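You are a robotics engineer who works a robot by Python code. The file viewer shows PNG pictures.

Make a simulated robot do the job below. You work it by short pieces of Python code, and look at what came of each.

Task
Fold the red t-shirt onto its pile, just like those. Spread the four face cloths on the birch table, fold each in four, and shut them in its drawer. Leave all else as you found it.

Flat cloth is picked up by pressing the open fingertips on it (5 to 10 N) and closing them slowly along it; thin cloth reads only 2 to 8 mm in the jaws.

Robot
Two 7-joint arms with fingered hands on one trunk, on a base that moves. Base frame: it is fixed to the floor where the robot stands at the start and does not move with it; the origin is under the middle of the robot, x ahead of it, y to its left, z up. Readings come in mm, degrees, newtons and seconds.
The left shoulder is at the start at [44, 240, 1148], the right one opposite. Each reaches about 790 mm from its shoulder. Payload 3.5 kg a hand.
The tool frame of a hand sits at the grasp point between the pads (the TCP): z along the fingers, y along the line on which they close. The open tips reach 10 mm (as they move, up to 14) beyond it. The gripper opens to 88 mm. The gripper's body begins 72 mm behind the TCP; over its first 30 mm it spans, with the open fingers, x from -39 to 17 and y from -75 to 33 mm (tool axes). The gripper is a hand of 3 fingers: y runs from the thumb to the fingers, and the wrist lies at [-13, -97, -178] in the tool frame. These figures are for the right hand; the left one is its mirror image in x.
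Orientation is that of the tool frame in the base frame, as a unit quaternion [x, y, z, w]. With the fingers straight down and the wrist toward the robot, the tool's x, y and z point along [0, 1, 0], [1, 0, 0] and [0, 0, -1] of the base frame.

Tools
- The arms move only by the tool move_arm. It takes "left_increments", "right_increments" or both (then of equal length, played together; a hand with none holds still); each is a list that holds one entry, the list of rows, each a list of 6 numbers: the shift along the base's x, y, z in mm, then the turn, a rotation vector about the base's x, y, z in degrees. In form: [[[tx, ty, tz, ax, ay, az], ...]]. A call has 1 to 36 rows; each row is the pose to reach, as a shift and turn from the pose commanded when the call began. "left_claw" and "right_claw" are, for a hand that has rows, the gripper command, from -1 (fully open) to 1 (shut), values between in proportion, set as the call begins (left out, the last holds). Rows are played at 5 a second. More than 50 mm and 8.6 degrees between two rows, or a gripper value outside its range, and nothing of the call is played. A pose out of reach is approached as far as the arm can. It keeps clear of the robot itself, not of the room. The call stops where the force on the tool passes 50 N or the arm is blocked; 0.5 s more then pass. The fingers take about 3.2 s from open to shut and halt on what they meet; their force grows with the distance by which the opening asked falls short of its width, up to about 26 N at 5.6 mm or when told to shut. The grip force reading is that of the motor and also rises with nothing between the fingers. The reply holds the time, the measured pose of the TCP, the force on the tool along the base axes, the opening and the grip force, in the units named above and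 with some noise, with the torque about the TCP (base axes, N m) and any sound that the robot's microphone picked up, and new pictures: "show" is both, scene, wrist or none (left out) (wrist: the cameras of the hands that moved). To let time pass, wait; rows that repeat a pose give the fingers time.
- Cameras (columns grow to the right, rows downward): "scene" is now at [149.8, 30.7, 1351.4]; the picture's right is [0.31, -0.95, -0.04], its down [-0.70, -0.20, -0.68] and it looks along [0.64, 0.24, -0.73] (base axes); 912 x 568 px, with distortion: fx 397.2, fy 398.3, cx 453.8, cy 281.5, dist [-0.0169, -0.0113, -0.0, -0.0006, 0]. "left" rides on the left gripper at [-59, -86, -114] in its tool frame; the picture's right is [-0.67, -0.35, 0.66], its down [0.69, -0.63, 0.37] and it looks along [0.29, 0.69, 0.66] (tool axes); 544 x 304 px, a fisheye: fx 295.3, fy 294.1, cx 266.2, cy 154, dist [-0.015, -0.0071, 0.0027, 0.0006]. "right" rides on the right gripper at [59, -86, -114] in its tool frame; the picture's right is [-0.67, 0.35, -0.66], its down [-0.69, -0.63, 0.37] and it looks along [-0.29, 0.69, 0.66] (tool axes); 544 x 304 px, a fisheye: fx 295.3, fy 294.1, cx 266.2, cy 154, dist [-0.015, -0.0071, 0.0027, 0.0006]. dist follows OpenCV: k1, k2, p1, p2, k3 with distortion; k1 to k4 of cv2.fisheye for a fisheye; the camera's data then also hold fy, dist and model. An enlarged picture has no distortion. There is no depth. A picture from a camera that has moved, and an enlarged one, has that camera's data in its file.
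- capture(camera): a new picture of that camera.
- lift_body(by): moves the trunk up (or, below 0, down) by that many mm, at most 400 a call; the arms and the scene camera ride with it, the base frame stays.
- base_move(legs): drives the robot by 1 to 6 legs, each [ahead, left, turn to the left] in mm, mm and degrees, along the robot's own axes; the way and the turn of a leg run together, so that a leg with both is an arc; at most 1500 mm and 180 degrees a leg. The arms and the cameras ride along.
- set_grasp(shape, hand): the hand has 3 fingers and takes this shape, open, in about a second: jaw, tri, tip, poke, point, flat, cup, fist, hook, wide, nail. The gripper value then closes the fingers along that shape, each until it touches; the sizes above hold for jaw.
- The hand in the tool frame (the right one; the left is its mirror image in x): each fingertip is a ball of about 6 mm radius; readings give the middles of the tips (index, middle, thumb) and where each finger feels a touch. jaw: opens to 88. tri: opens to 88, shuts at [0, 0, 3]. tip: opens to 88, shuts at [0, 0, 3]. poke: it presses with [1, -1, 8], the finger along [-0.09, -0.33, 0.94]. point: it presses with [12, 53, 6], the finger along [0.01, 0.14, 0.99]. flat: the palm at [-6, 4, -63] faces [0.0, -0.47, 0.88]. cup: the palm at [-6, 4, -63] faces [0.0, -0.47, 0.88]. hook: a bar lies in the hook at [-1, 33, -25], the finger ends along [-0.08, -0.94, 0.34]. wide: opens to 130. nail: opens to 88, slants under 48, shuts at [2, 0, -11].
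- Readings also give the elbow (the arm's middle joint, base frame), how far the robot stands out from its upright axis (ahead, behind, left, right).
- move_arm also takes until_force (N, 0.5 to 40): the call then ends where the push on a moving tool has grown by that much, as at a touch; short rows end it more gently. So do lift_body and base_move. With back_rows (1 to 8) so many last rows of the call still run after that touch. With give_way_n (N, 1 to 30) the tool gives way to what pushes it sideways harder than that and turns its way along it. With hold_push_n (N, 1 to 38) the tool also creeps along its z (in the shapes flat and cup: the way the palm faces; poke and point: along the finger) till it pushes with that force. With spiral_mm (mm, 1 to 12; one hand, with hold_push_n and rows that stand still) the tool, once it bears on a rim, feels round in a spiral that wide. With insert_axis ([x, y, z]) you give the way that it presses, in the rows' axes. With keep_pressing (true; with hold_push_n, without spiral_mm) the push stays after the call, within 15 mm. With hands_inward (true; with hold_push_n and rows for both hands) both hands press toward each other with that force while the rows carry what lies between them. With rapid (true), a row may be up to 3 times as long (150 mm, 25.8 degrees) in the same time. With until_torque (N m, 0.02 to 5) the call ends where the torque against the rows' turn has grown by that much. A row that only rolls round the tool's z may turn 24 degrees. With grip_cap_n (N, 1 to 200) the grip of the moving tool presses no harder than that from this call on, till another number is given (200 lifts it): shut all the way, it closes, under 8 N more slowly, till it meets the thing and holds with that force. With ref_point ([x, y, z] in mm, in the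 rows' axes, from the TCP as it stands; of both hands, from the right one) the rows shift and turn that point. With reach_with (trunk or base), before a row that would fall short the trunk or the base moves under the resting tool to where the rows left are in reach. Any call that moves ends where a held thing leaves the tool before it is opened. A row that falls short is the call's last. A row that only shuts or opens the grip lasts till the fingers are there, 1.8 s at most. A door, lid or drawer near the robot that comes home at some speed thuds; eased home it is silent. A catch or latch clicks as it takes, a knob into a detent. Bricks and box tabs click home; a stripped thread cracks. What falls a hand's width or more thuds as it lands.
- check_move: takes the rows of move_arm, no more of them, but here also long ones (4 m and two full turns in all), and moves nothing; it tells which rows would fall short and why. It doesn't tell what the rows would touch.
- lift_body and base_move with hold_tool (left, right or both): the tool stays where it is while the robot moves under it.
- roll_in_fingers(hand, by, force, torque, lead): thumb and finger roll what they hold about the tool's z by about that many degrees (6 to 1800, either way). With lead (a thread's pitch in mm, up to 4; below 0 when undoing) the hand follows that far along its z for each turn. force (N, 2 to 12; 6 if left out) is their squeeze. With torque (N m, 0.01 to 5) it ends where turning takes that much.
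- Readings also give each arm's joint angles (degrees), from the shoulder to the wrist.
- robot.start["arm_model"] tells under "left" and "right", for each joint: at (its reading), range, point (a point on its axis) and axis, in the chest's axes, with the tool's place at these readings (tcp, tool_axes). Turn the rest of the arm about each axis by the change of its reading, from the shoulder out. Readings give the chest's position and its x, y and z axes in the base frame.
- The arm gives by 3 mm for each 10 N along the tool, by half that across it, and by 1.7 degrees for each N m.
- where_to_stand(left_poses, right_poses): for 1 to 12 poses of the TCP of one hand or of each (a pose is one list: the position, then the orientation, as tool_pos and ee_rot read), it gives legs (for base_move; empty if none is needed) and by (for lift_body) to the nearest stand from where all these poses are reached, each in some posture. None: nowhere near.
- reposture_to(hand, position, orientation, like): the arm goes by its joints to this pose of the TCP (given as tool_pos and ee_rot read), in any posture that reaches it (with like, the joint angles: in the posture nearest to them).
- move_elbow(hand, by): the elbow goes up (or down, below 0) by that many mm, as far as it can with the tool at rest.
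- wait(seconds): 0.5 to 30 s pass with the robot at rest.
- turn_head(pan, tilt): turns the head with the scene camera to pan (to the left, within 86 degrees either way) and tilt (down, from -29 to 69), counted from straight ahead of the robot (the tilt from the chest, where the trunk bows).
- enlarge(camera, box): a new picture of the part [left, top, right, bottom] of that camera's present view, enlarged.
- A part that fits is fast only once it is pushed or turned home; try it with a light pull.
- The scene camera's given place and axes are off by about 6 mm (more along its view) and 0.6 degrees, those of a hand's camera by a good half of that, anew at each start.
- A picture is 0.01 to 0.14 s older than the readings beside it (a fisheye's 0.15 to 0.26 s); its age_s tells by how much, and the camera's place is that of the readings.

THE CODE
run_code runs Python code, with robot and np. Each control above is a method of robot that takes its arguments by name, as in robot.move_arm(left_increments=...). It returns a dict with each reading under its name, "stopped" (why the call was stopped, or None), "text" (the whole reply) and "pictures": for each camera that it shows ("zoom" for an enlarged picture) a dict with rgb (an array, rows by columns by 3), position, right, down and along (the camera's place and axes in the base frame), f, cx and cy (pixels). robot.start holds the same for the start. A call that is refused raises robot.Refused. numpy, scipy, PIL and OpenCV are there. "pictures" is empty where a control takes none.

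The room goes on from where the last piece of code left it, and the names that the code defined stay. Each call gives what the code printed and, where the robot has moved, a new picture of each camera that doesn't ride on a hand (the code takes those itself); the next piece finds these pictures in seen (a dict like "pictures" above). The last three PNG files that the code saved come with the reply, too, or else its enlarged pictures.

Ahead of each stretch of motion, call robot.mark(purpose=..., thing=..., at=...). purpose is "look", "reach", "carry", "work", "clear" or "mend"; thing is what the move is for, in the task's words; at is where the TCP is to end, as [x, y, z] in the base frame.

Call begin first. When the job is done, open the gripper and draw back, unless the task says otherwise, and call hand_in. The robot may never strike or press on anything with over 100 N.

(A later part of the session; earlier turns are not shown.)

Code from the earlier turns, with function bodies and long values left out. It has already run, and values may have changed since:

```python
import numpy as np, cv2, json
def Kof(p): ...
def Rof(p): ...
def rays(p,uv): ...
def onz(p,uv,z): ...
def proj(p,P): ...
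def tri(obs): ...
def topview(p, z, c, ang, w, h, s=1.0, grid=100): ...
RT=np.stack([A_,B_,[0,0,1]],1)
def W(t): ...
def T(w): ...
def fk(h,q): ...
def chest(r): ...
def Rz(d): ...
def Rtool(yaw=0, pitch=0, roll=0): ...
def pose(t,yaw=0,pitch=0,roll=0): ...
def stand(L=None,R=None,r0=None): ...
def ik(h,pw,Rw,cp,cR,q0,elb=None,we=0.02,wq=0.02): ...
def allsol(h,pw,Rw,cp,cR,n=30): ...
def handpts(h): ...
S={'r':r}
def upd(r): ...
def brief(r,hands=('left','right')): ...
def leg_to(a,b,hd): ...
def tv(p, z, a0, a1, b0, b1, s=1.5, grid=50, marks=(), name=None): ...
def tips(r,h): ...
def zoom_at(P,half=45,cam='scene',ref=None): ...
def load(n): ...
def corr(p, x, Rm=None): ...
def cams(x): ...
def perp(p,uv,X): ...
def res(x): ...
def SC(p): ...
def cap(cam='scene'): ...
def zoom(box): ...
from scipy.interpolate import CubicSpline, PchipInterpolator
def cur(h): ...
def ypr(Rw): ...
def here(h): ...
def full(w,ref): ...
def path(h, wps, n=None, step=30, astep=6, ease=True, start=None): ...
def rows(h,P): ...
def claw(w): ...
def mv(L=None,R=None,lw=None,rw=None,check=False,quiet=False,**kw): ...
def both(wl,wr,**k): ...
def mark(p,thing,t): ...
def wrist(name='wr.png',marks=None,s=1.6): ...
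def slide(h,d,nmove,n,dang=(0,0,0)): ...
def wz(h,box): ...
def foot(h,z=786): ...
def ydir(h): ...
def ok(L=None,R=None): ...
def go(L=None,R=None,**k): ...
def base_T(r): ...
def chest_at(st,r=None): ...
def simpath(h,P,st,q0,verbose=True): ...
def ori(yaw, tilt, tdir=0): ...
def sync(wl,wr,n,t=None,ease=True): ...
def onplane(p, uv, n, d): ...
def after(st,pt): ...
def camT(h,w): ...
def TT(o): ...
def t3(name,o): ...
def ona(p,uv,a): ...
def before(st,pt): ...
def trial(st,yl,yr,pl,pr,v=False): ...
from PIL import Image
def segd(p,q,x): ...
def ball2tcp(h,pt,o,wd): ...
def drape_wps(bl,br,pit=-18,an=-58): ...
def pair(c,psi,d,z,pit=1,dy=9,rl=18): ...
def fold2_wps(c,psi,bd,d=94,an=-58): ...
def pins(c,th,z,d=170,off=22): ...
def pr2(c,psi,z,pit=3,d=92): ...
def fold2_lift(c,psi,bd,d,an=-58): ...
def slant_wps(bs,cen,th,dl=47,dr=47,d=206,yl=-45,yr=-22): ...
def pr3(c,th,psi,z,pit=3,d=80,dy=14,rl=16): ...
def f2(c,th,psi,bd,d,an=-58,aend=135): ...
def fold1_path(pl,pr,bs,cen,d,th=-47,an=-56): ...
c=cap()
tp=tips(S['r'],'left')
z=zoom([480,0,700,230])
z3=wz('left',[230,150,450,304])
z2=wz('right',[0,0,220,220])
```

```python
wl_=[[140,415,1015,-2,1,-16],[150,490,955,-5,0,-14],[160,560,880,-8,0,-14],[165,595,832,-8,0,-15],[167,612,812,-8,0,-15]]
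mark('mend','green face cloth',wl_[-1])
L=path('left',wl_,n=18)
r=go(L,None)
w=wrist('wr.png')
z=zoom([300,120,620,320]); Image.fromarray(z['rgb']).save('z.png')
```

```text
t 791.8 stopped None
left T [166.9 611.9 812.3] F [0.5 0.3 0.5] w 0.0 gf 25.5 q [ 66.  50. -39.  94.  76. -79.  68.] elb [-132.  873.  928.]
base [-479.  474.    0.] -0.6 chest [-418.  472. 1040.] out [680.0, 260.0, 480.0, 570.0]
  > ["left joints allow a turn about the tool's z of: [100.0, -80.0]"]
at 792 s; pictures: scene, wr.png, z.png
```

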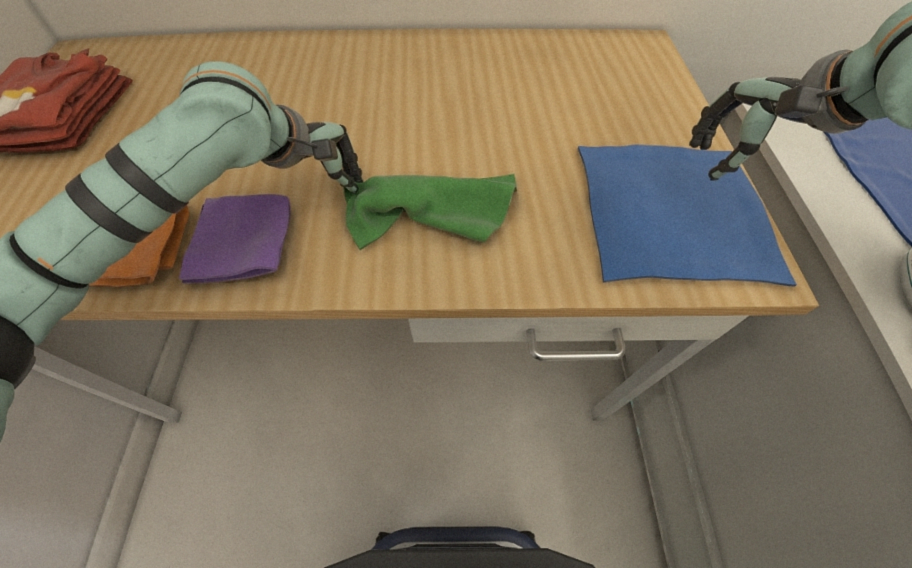

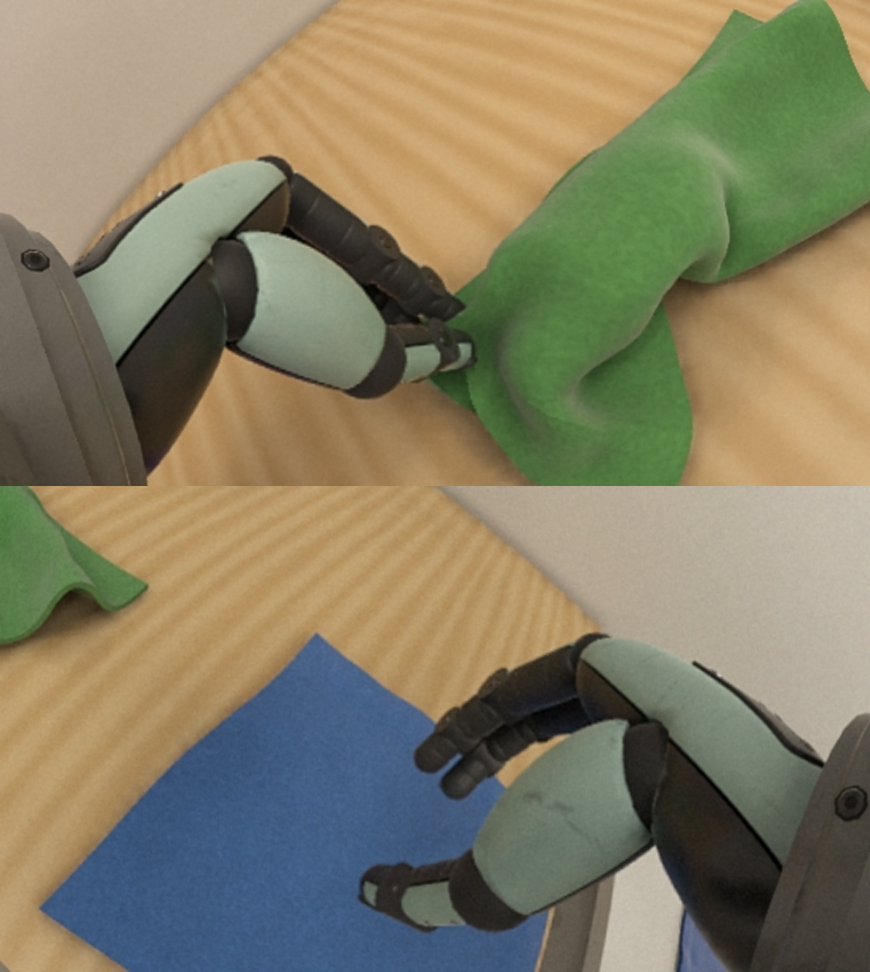

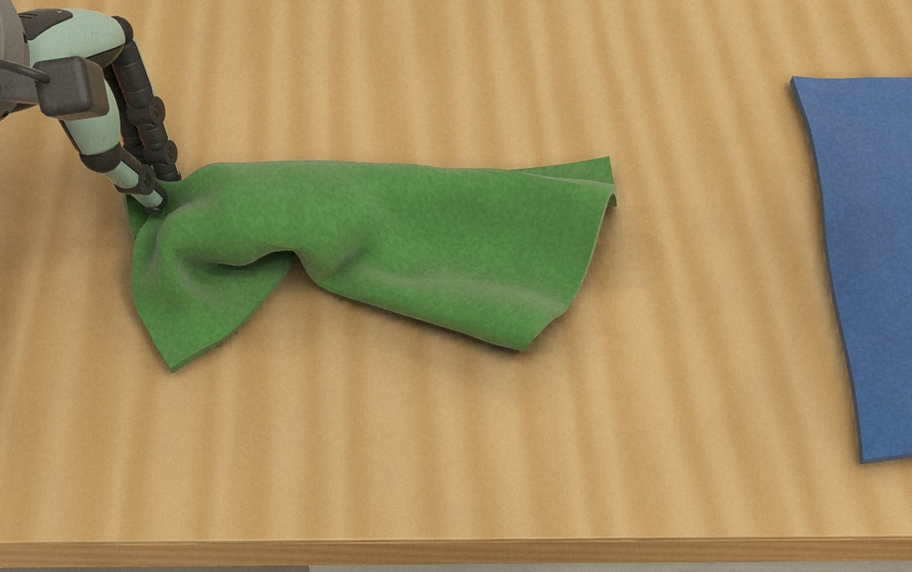

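```python
z=zoom([430,150,550,260]); Image.fromarray(z['rgb']).save('z.png')
z2=wz('right',[0,0,120,120]); Image.fromarray(z2['rgb']).save('z2.png')
z3=wz('left',[400,0,544,144]); Image.fromarray(z3['rgb']).save('z3.png')
```

```text
at 792 s; pictures: z.png, z2.png, z3.png
```

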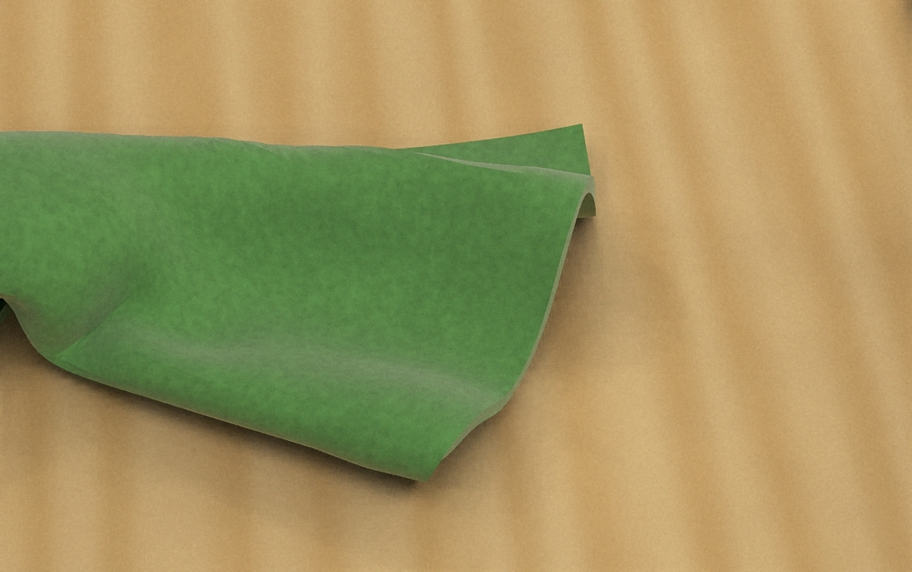

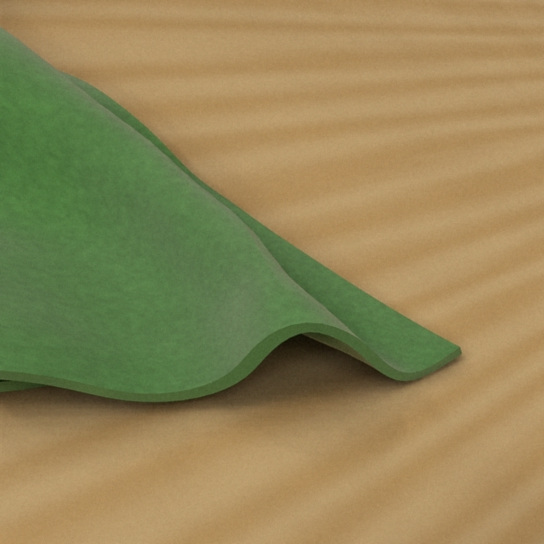

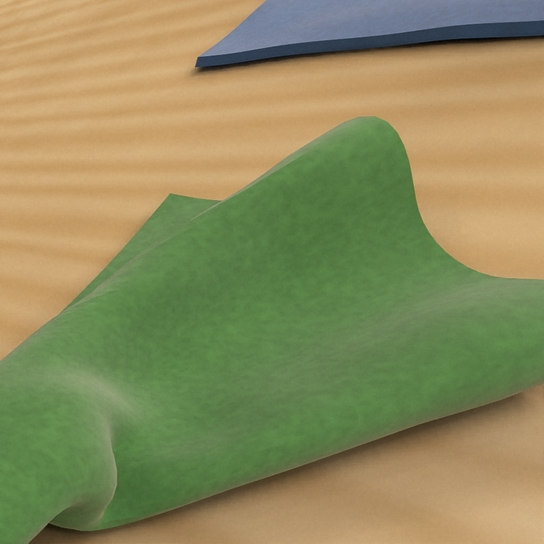

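```python
def dense(P,n=200):
    P=np.array(P,float); t=np.r_[0,np.cumsum(np.linalg.norm(np.diff(P,axis=0),axis=1))]
    return PchipInterpolator(t,P)(np.linspace(0,t[-1],n))
cs=dense([(582,125),(590,175),(595,213)]); 
t3('corner',[(z,(582,125)),(z2,(460,348)),(z3,(170,194))])
t3('foot',[(z,(595,214)),(z2,(405,377))])
t3('top',[(z,(589,187)),(z2,(305,327)),(z3,(372,117))])
cs=dense([(589,187),(575,225),(550,310),(530,360),(515,385),(497,410),(465,432),(440,462),(428,480)])
for u in [(305,327),(265,347),(230,383),(160,398),(100,391),(50,381),(2,375)]:
    res=[tri([(z,tuple(s)),(z2,u)]) for s in cs]; k=int(np.argmin([sum(e) for X,e in res])); print(u,cs[k].round(),T(res[k][0]).round(),np.round(res[k][1],1))
print(T(onz(z,[(497,410),(465,432),(428,480)],793)).round())
print(T(onz(z2,[(0,390),(45,388)],782)).round())
```

```text
corner [208. 381. 788.] [0.3 0.4 0.6]
foot [176. 380. 786.] [0.9 0.9]
top [149. 389. 821.] [1.2 2.2 1.8]
(305, 327) [585. 197.] [146. 390. 821.] [0. 0.]
(265, 347) [567. 252.] [135. 394. 812.] [0. 0.]
(230, 383) [544. 328.] [124. 399. 795.] [0.1 0.1]
(160, 398) [510. 393.] [108. 409. 788.] [0. 0.]
(100, 391) [495. 412.] [ 97. 414. 793.] [0. 0.]
(50, 381) [474. 425.] [ 91. 420. 796.] [0. 0.]
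(2, 375) [455. 442.] [ 84. 425. 797.] [0. 0.]
[[ 98. 413. 793.]
 [ 91. 422. 793.]
 [ 75. 432. 793.]]
[[ 84. 434. 782.]
 [ 92. 430. 782.]]
at 792 s; pictures: none, as the robot has not moved
```

```python
mark('mend','green face cloth',[123,416,800])
R=path('right',[[118,250,875,8,0,14],[120,310,850,10,0,16]],n=7)
r=go(None,R,rw=30)
c=cap('right'); u=proj(c,W([[110,420,790]]))[0]; print(u)
z2=wz('right',[max(0,u[0]-80),max(0,u[1]-80),max(0,u[0]-80)+160,max(0,u[1]-80)+160]); Image.fromarray(z2['rgb']).save('z2.png')
```

```text
t 793.8 stopped None
right T [119.8 310.1 849.9] F [ 2.4 -1.7 -0.6] w 28.4 gf 0.2 q [ 63.  58. -34. 107.  83. -83.  73.] elb [-160.   32.  946.]
base [-479.  474.    0.] -0.6 chest [-418.  473. 1040.] out [680.0, 260.0, 480.0, 520.0]
  > ["right joints allow a turn about the tool's z of: [110.0, -120.0]"]
[ 99.49429713 143.86130924]
at 794 s; pictures: scene, z2.png
```

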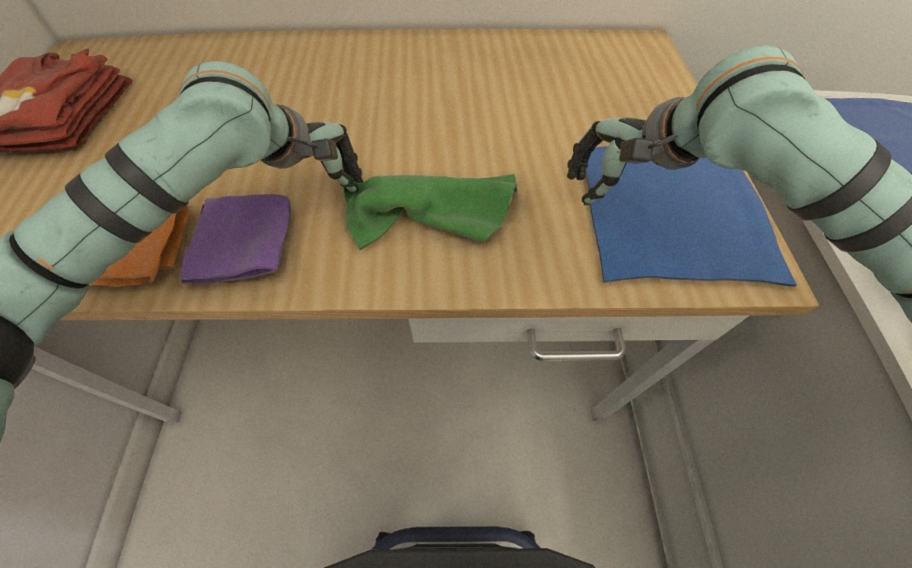

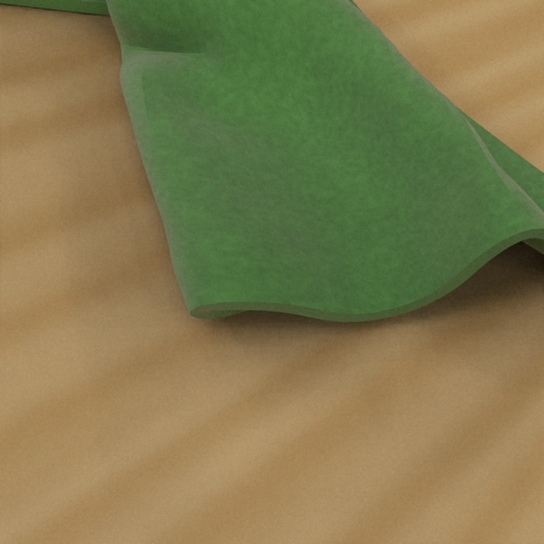

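```python
R=path('right',[[121,385,846,-4,1,10],[122,413,828,-13,1,5],[122,415,800,-14,1,4]],n=9)
r=go(None,R)
r=mv(None,slide('right',[0,0,0],1,5),hold_push_n=6)
c=cap('right'); Image.fromarray(cv2.resize(c['rgb'],None,fx=1.6,fy=1.6)).save('a.png')
r=mv(None,slide('right',[0,0,0],1,8),rw=0,hold_push_n=6)
w=wrist('wr.png')
```

```text
t 796.5 stopped None
right T [122.1 415.2 800.3] F [ 0.5  0.8 -0.6] w 28.4 gf 0.1 q [  77.   36.  -55.  100.   70. -114.  121.] elb [-92. 151. 935.]
base [-479.  474.    0.] -0.6 chest [-418.  474. 1040.] out [680.0, 260.0, 480.0, 380.0]
  > ["right joints allow a turn about the tool's z of: [30.0, -170.0]"]
t 798.0 stopped None
right T [122.1 415.4 793.5] F [ 0.8 -0.4  4.4] w 31.0 gf 0.0 q [  77.   35.  -56.  100.   69. -113.  120.] elb [-94. 152. 931.]
base [-479.  474.    0.] -0.6 chest [-418.  474. 1040.] out [680.0, 260.0, 480.0, 380.0]
  > ["right joints allow a turn about the tool's z of: [30.0, -170.0]"]
t 801.3 stopped None
right T [122.3 415.2 793. ] F [ 0.3 -1.1  6. ] w 0.0 gf 25.8 q [  77.   35.  -56.   99.   69. -113.  120.] elb [-94. 152. 930.]
base [-479.  474.    0.] -0.6 chest [-419.  473. 1040.] out [680.0, 260.0, 480.0, 380.0]
  > ["right joints allow a turn about the tool's z of: [30.0, -160.0]"]
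at 801 s; pictures: scene, a.png, wr.png
```

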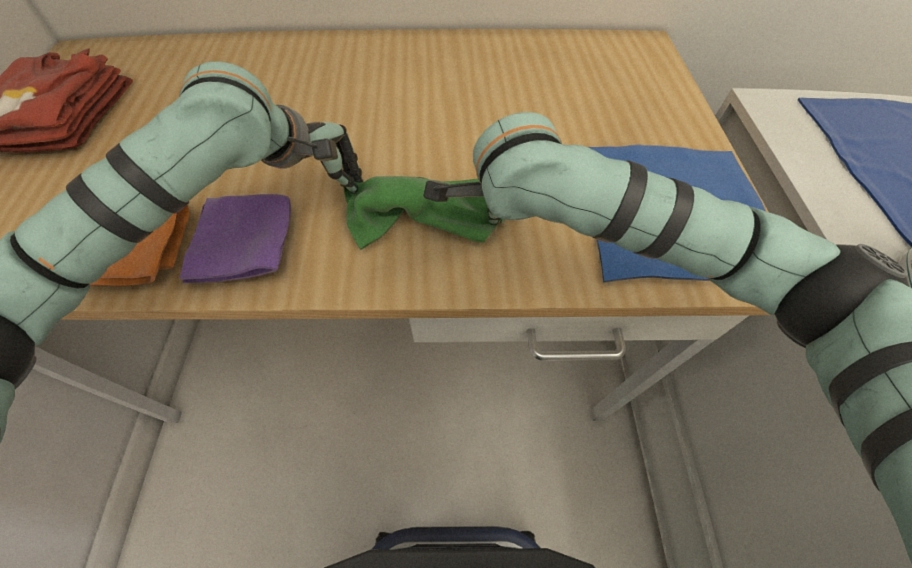

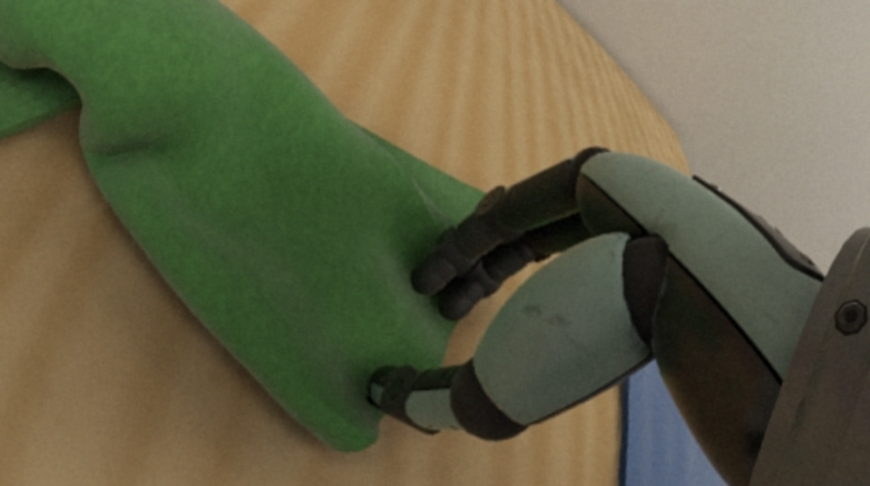

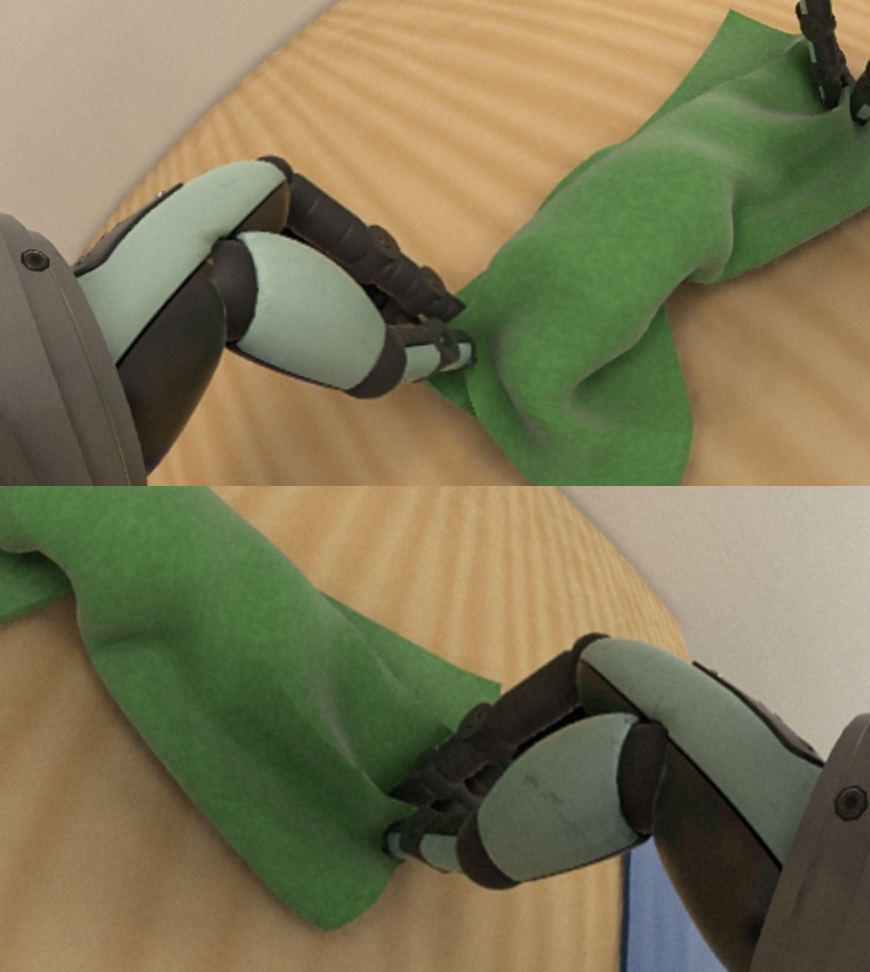

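```python
pl=here('left');pr=here('right'); bs=440; d=208
bl,br=bs+d/2,bs-d/2
wl=[[pl[0]-6,pl[1]-2,860,-7,-2,-14],[110,585,925,-4,-6,-12],[12,bl,930,0,-12,-10],[-62,bl,905,0,-19,-10],[-64,bl,852,0,-19,-10]]
wr=[[pr[0]-2,pr[1]-6,858,-12,-2,4],[88,378,925,-6,-6,3],[12,br,930,0,-12,2],[-62,br,905,0,-19,2],[-64,br,852,0,-19,2]]
mark('work','green face cloth',wl[-1])
L,R=sync(wl,wr,n=17)
r=go(L,R)
w=wrist('wr.png')
```

```text
t 805.1 stopped None
left T [-63.9 542.9 851.7] F [ 1.  -0.7  1.2] w 0.0 gf 26.1 q [  85.   56.  -58.  134.  106. -111.  135.] elb [-107.  872. 1011.]
right T [-64.  335.2 849.5] F [ 0.7  0.6 -0.5] w 0.0 gf 26.1 q [  76.   62.  -49.  136.  113. -122.  128.] elb [-140.   37.  995.]
base [-479.  474.    0.] -0.6 chest [-418.  473. 1040.] out [470.0, 260.0, 460.0, 500.0]
  > ["left joints allow a turn about the tool's z of: [140.0, -80.0]", "right joints allow a turn about the tool's z of: [90.0, -120.0]"]
at 805 s; pictures: scene, wr.png
```

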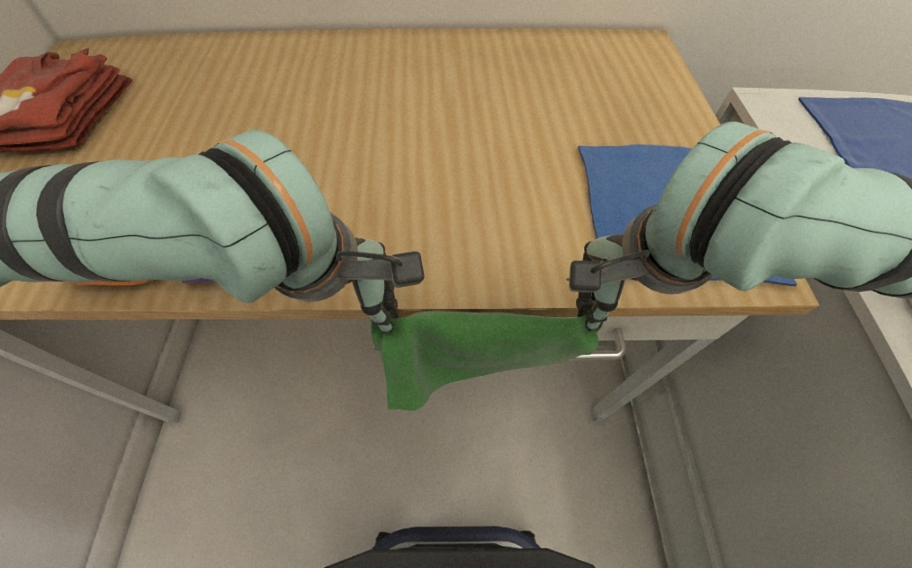

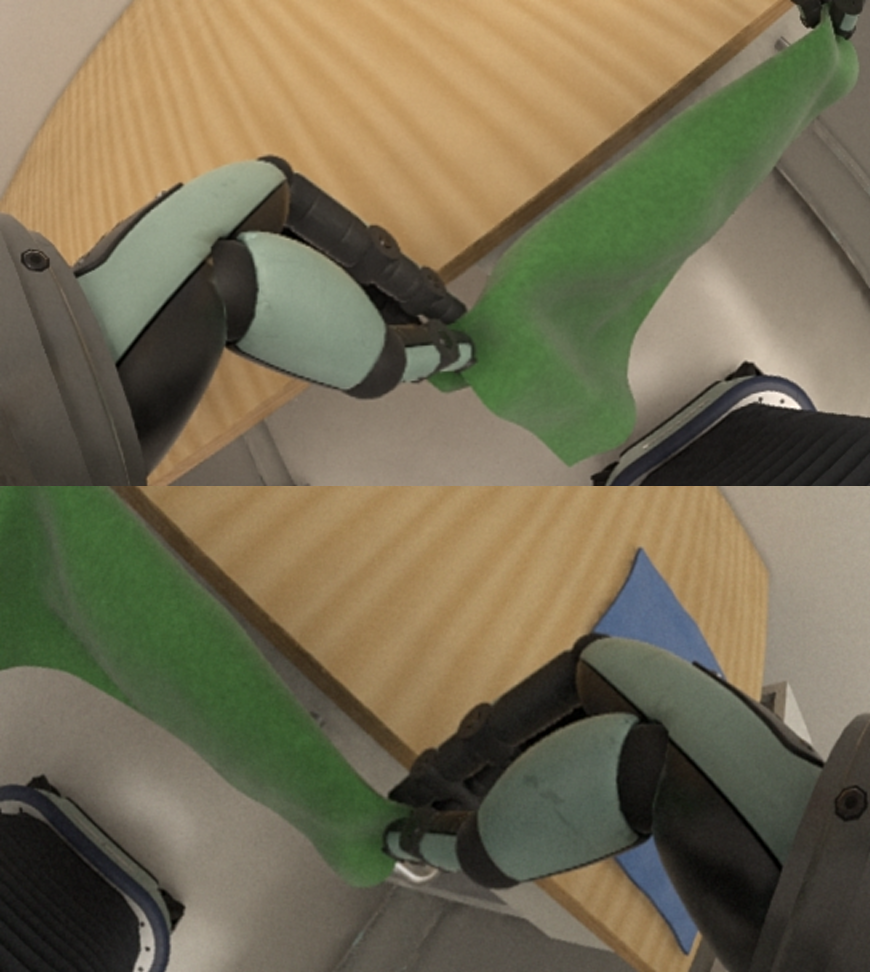

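```python
z=zoom([360,270,640,430]); Image.fromarray(z['rgb']).save('z.png')
z2=wz('right',[120,120,300,300]); z3=wz('left',[400,0,544,144])
Image.fromarray(np.hstack([z2['rgb'],z3['rgb']])).save('z2.png')
```

```text
at 808 s; pictures: z.png, z2.png
```

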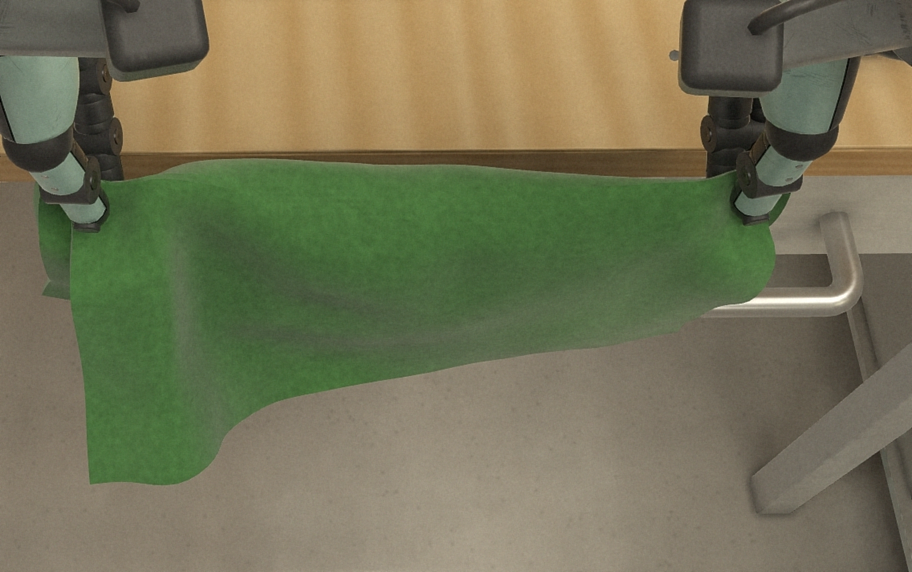

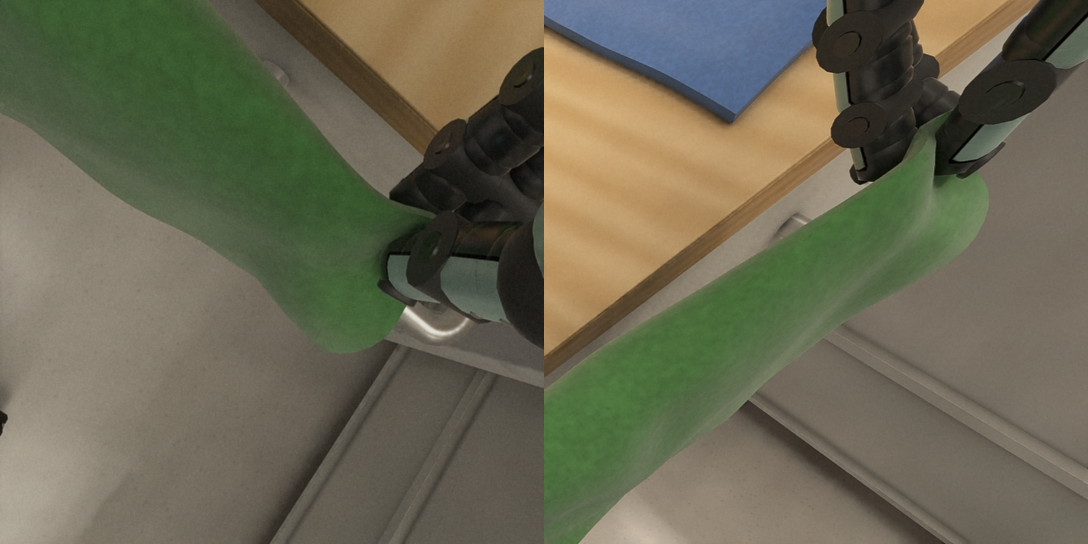

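```python
pl=here('left');pr=here('right')
mark('mend','green face cloth',pl)
D=np.array([[0,0,45,0,0,0],[0,0,100,0,0,0],[0,0,110,0,0,0],[-8,0,-10,0,-3,0],[-8,0,-10,0,-3,0],[0,0,110,0,0,0],[0,0,110,0,0,0],[-8,0,-10,0,-3,0],[-8,0,-10,0,-3,0],[0,0,10,0,0,0],[0,0,10,0,0,0]],float)
r=go(pl+D,pr+D,rapid=True) if False else mv(pl+D,pr+D,rapid=True)
z=zoom([360,270,640,430]); Image.fromarray(z['rgb']).save('z.png')
w=wrist('wr.png')
```

```text
t 811.3 stopped None
left T [-63.7 543.4 861.6] F [-0.  -1.8 -1.3] w 0.0 gf 26.1 q [  86.   56.  -58.  134.  108. -112.  135.] elb [-105.  871. 1019.]
right T [-63.2 336.1 859.1] F [ 0.7  0.6 -1.8] w 0.0 gf 26.2 q [  78.   62.  -49.  136.  115. -123.  129.] elb [-137.   39. 1004.]
base [-479.  474.    0.] -0.6 chest [-418.  473. 1039.] out [470.0, 260.0, 460.0, 500.0]
  > ["left joints allow a turn about the tool's z of: [130.0, -80.0]", "right joints allow a turn about the tool's z of: [90.0, -120.0]"]
at 812 s; pictures: scene, z.png, wr.png
```

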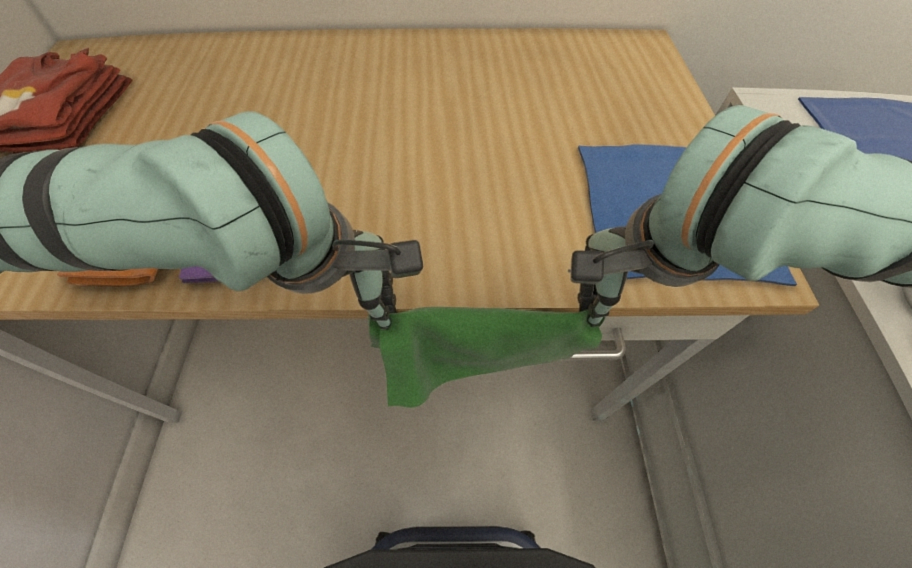

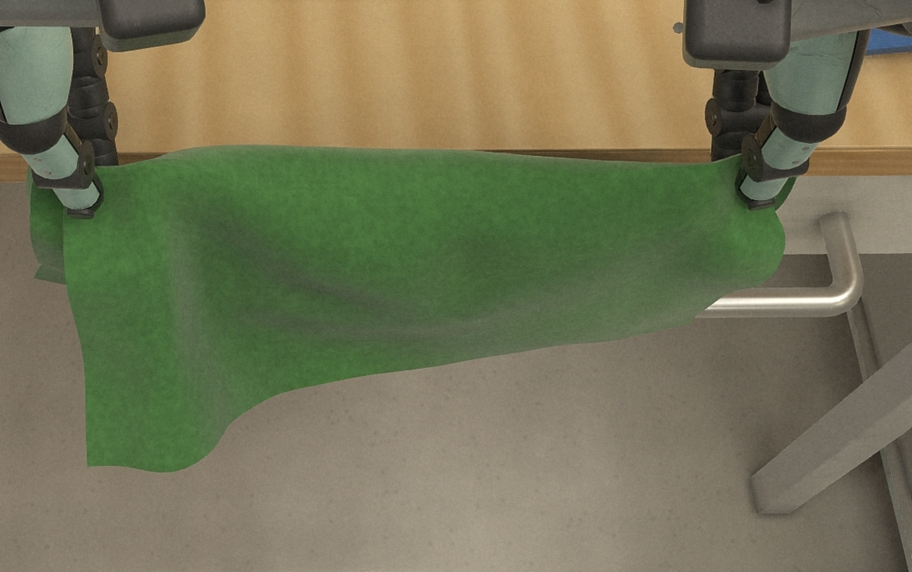

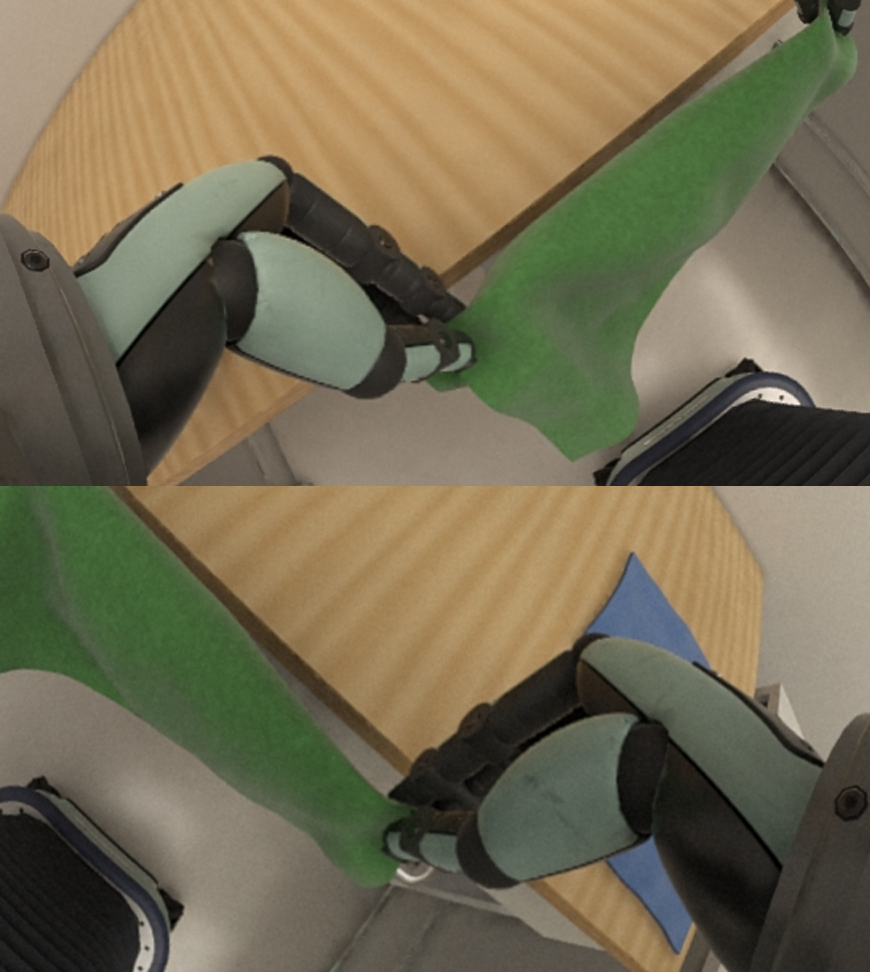

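```python
pl=here('left');pr=here('right')
wl=[[-55,pl[1],930,0,-14,-10],[0,pl[1],1020,0,-2,-10]]; wr=[[-55,pr[1],930,0,-14,2],[0,pr[1],1020,0,-2,2]]
mark('look','green face cloth',wl[-1])
L,R=sync(wl,wr,n=8)
r=go(L,R)
z=zoom([330,80,730,340]); Image.fromarray(z['rgb']).save('z.png')
```

```text
t 813.6 stopped None
left T [   0.8  543.4 1020.4] F [-0.3 -1.1 -3. ] w 0.0 gf 26.1 q [ 106.   60.  -50.  124.  118. -118.  130.] elb [-107.  861. 1113.]
right T [  -0.2  336.3 1020.1] F [ 1.3 -0.1 -2.8] w 0.0 gf 26.0 q [  99.   65.  -43.  126.  126. -130.  126.] elb [-127.   53. 1096.]
base [-479.  474.    0.] -0.6 chest [-418.  473. 1039.] out [520.0, 260.0, 460.0, 490.0]
  > ["left joints allow a turn about the tool's z of: [120.0, -70.0]", "right joints allow a turn about the tool's z of: [80.0, -110.0]"]
at 814 s; pictures: scene, z.png
```

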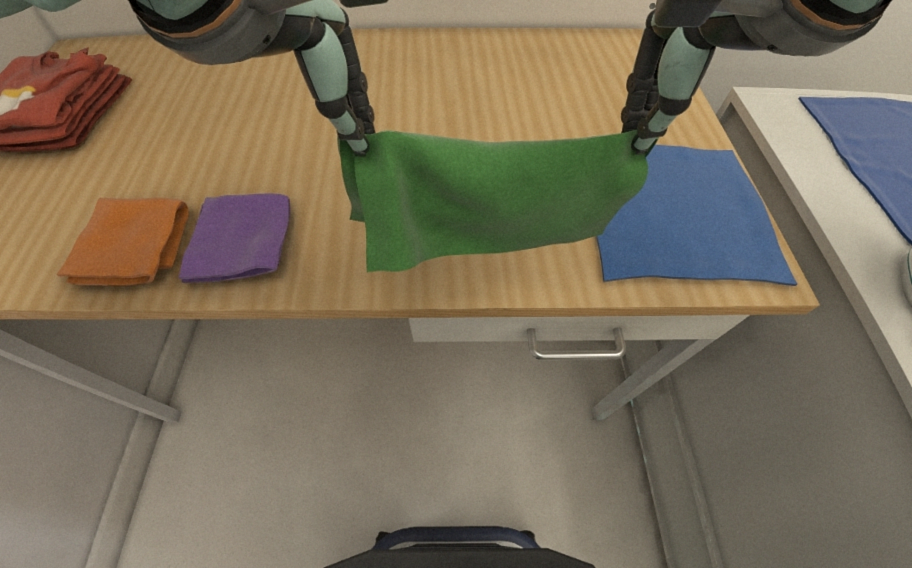

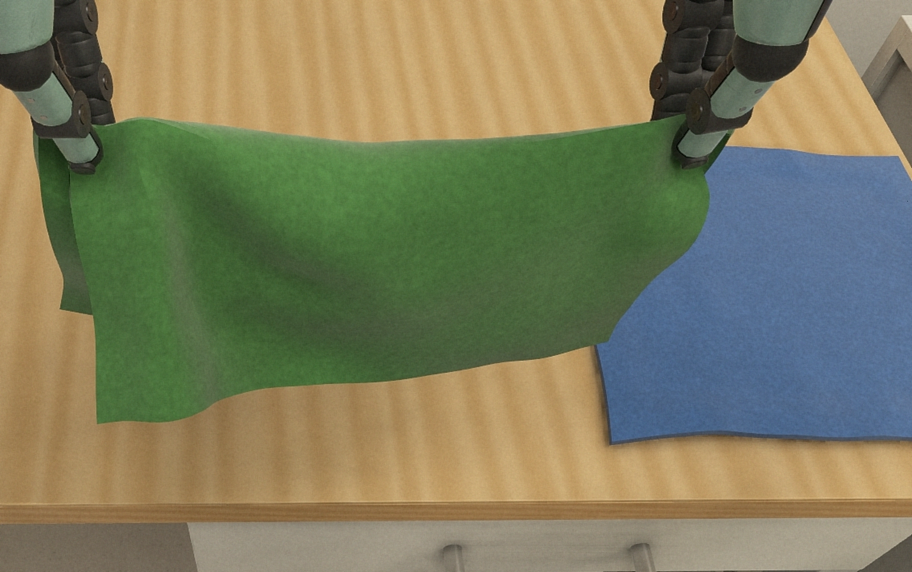

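```python
d=210; bs=440; bl,br=bs+d/2,bs-d/2
sl,sr=slant_wps(bs,(122,427),-47,47,47,d,yl=-45,yr=-26)
for w_,o in zip(sl,(-10,-9,-7,-5)): w_[5]+=o
for w_ in sr: w_[5]+=1
wl=[[-58,bl,935,0,-15,-10],[-66,bl,856,0,-19,-10]]+sl; wr=[[-58,br,935,0,-15,2],[-66,br,856,0,-19,2]]+sr
mark('work','green face cloth',wl[-1])
L,R=sync(wl,wr,n=22)
r=go(L,R)
z=zoom([370,130,620,320]); Image.fromarray(z['rgb']).save('z.png')
```

```text
t 819.2 stopped None
left T [229.7 464.5 803.3] F [-2.  -1.6  0. ] w 0.0 gf 26.1 q [ 93.  16. -48.  42.  82. -80.  15.] elb [-64. 668. 985.]
right T [ 76.8 320.8 803.8] F [ 2.2  1.1 -2.5] w 0.0 gf 26.1 q [  69.   52.  -43.  107.   97. -114.  127.] elb [-136.   62.  943.]
base [-479.  474.    0.] -0.6 chest [-417.  472. 1039.] out [750.0, 260.0, 300.0, 480.0]
  > ["left joints allow a turn about the tool's z of: [10.0, -70.0]", "right joints allow a turn about the tool's z of: [70.0, -150.0]"]
at 819 s; pictures: scene, z.png
```

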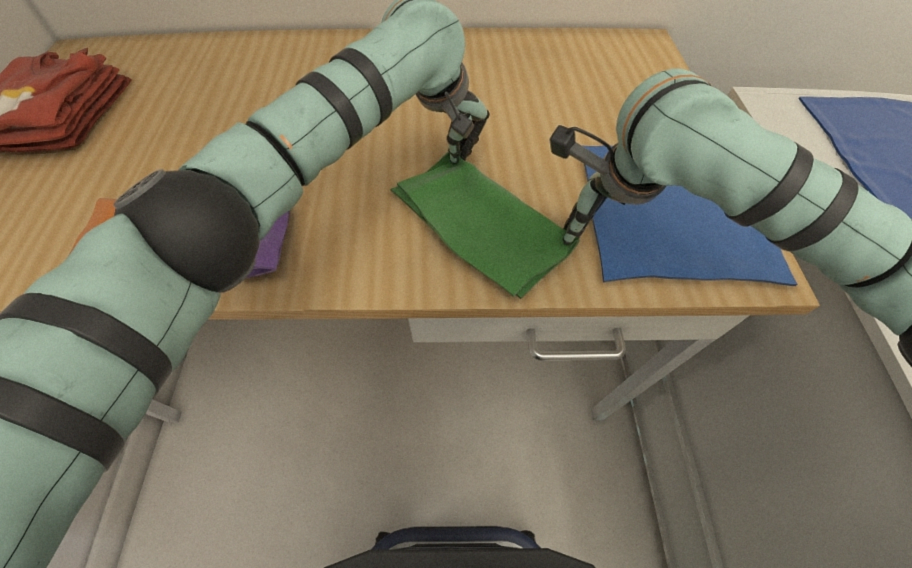

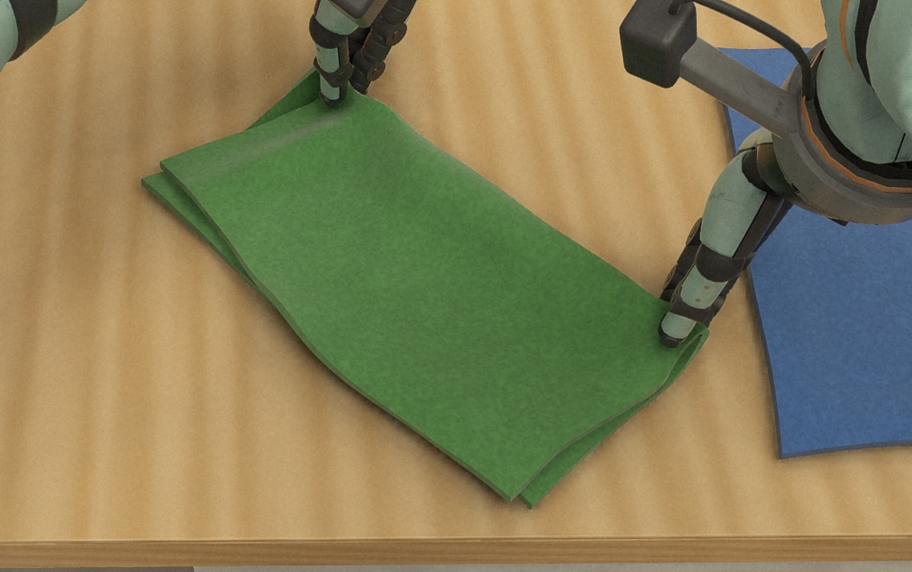

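```python
wl,wr=pair((125,420),10,185,868,rl=12)
mark('clear','green face cloth',wl)
L=slide('left',[3.5,-3.5,6],5,6); R=slide('right',[3.5,-3.5,6],5,6)
r=go(L,R,lw=40,rw=40)
pl=here('left');pr=here('right')
L,R=sync([[pl[0]-2,pl[1],838,*pl[3:]],wl],[[pr[0]+2,pr[1],838,*pr[3:]],wr],n=12)
r=go(L,R,lw=52,rw=48)
w=wrist()
z=zoom([370,130,620,320]); Image.fromarray(z['rgb']).save('z.png')
a=tv(w['left'],788,-40,300,270,600,s=1.8); b=tv(z,788,-40,300,270,600,s=1.8)
Image.fromarray(np.hstack([a,b])).save('tv.png')
```

```text
t 820.7 stopped None
left T [233.4 461.1 809.4] F [-1.3 -0.8  0.1] w 40.0 gf 0.1 q [ 95.  15. -48.  38.  82. -80.  14.] elb [-63. 659. 992.]
right T [ 79.7 317.5 810.4] F [ 1.7  1.1 -2.7] w 39.2 gf 0.0 q [  69.   53.  -43.  106.   98. -114.  127.] elb [-134.   60.  948.]
base [-479.  474.    0.] -0.6 chest [-417.  472. 1039.] out [760.0, 260.0, 300.0, 480.0]
  > ["left joints allow a turn about the tool's z of: [10.0, -60.0]", "right joints allow a turn about the tool's z of: [70.0, -150.0]"]
t 824.2 stopped None
left T [108.9 510.3 868.4] F [ 0.5 -0.1 -1. ] w 50.6 gf 0.1 q [  79.   42.  -48.  108.   76. -106.  110.] elb [-89. 817. 959.]
right T [141.4 328.9 867.5] F [ 1.2  0.5 -0.4] w 47.0 gf 0.0 q [ 65.  46. -25.  99.  86. -94.  60.] elb [-136.   77.  919.]
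base [-479.  474.    0.] -0.6 chest [-418.  473. 1040.] out [680.0, 260.0, 410.0, 470.0]
  > ["left joints allow a turn about the tool's z of: [160.0, -90.0]", "right joints allow a turn about the tool's z of: [80.0, -120.0]"]
at 824 s; pictures: scene, wr.png, z.png, tv.png
```

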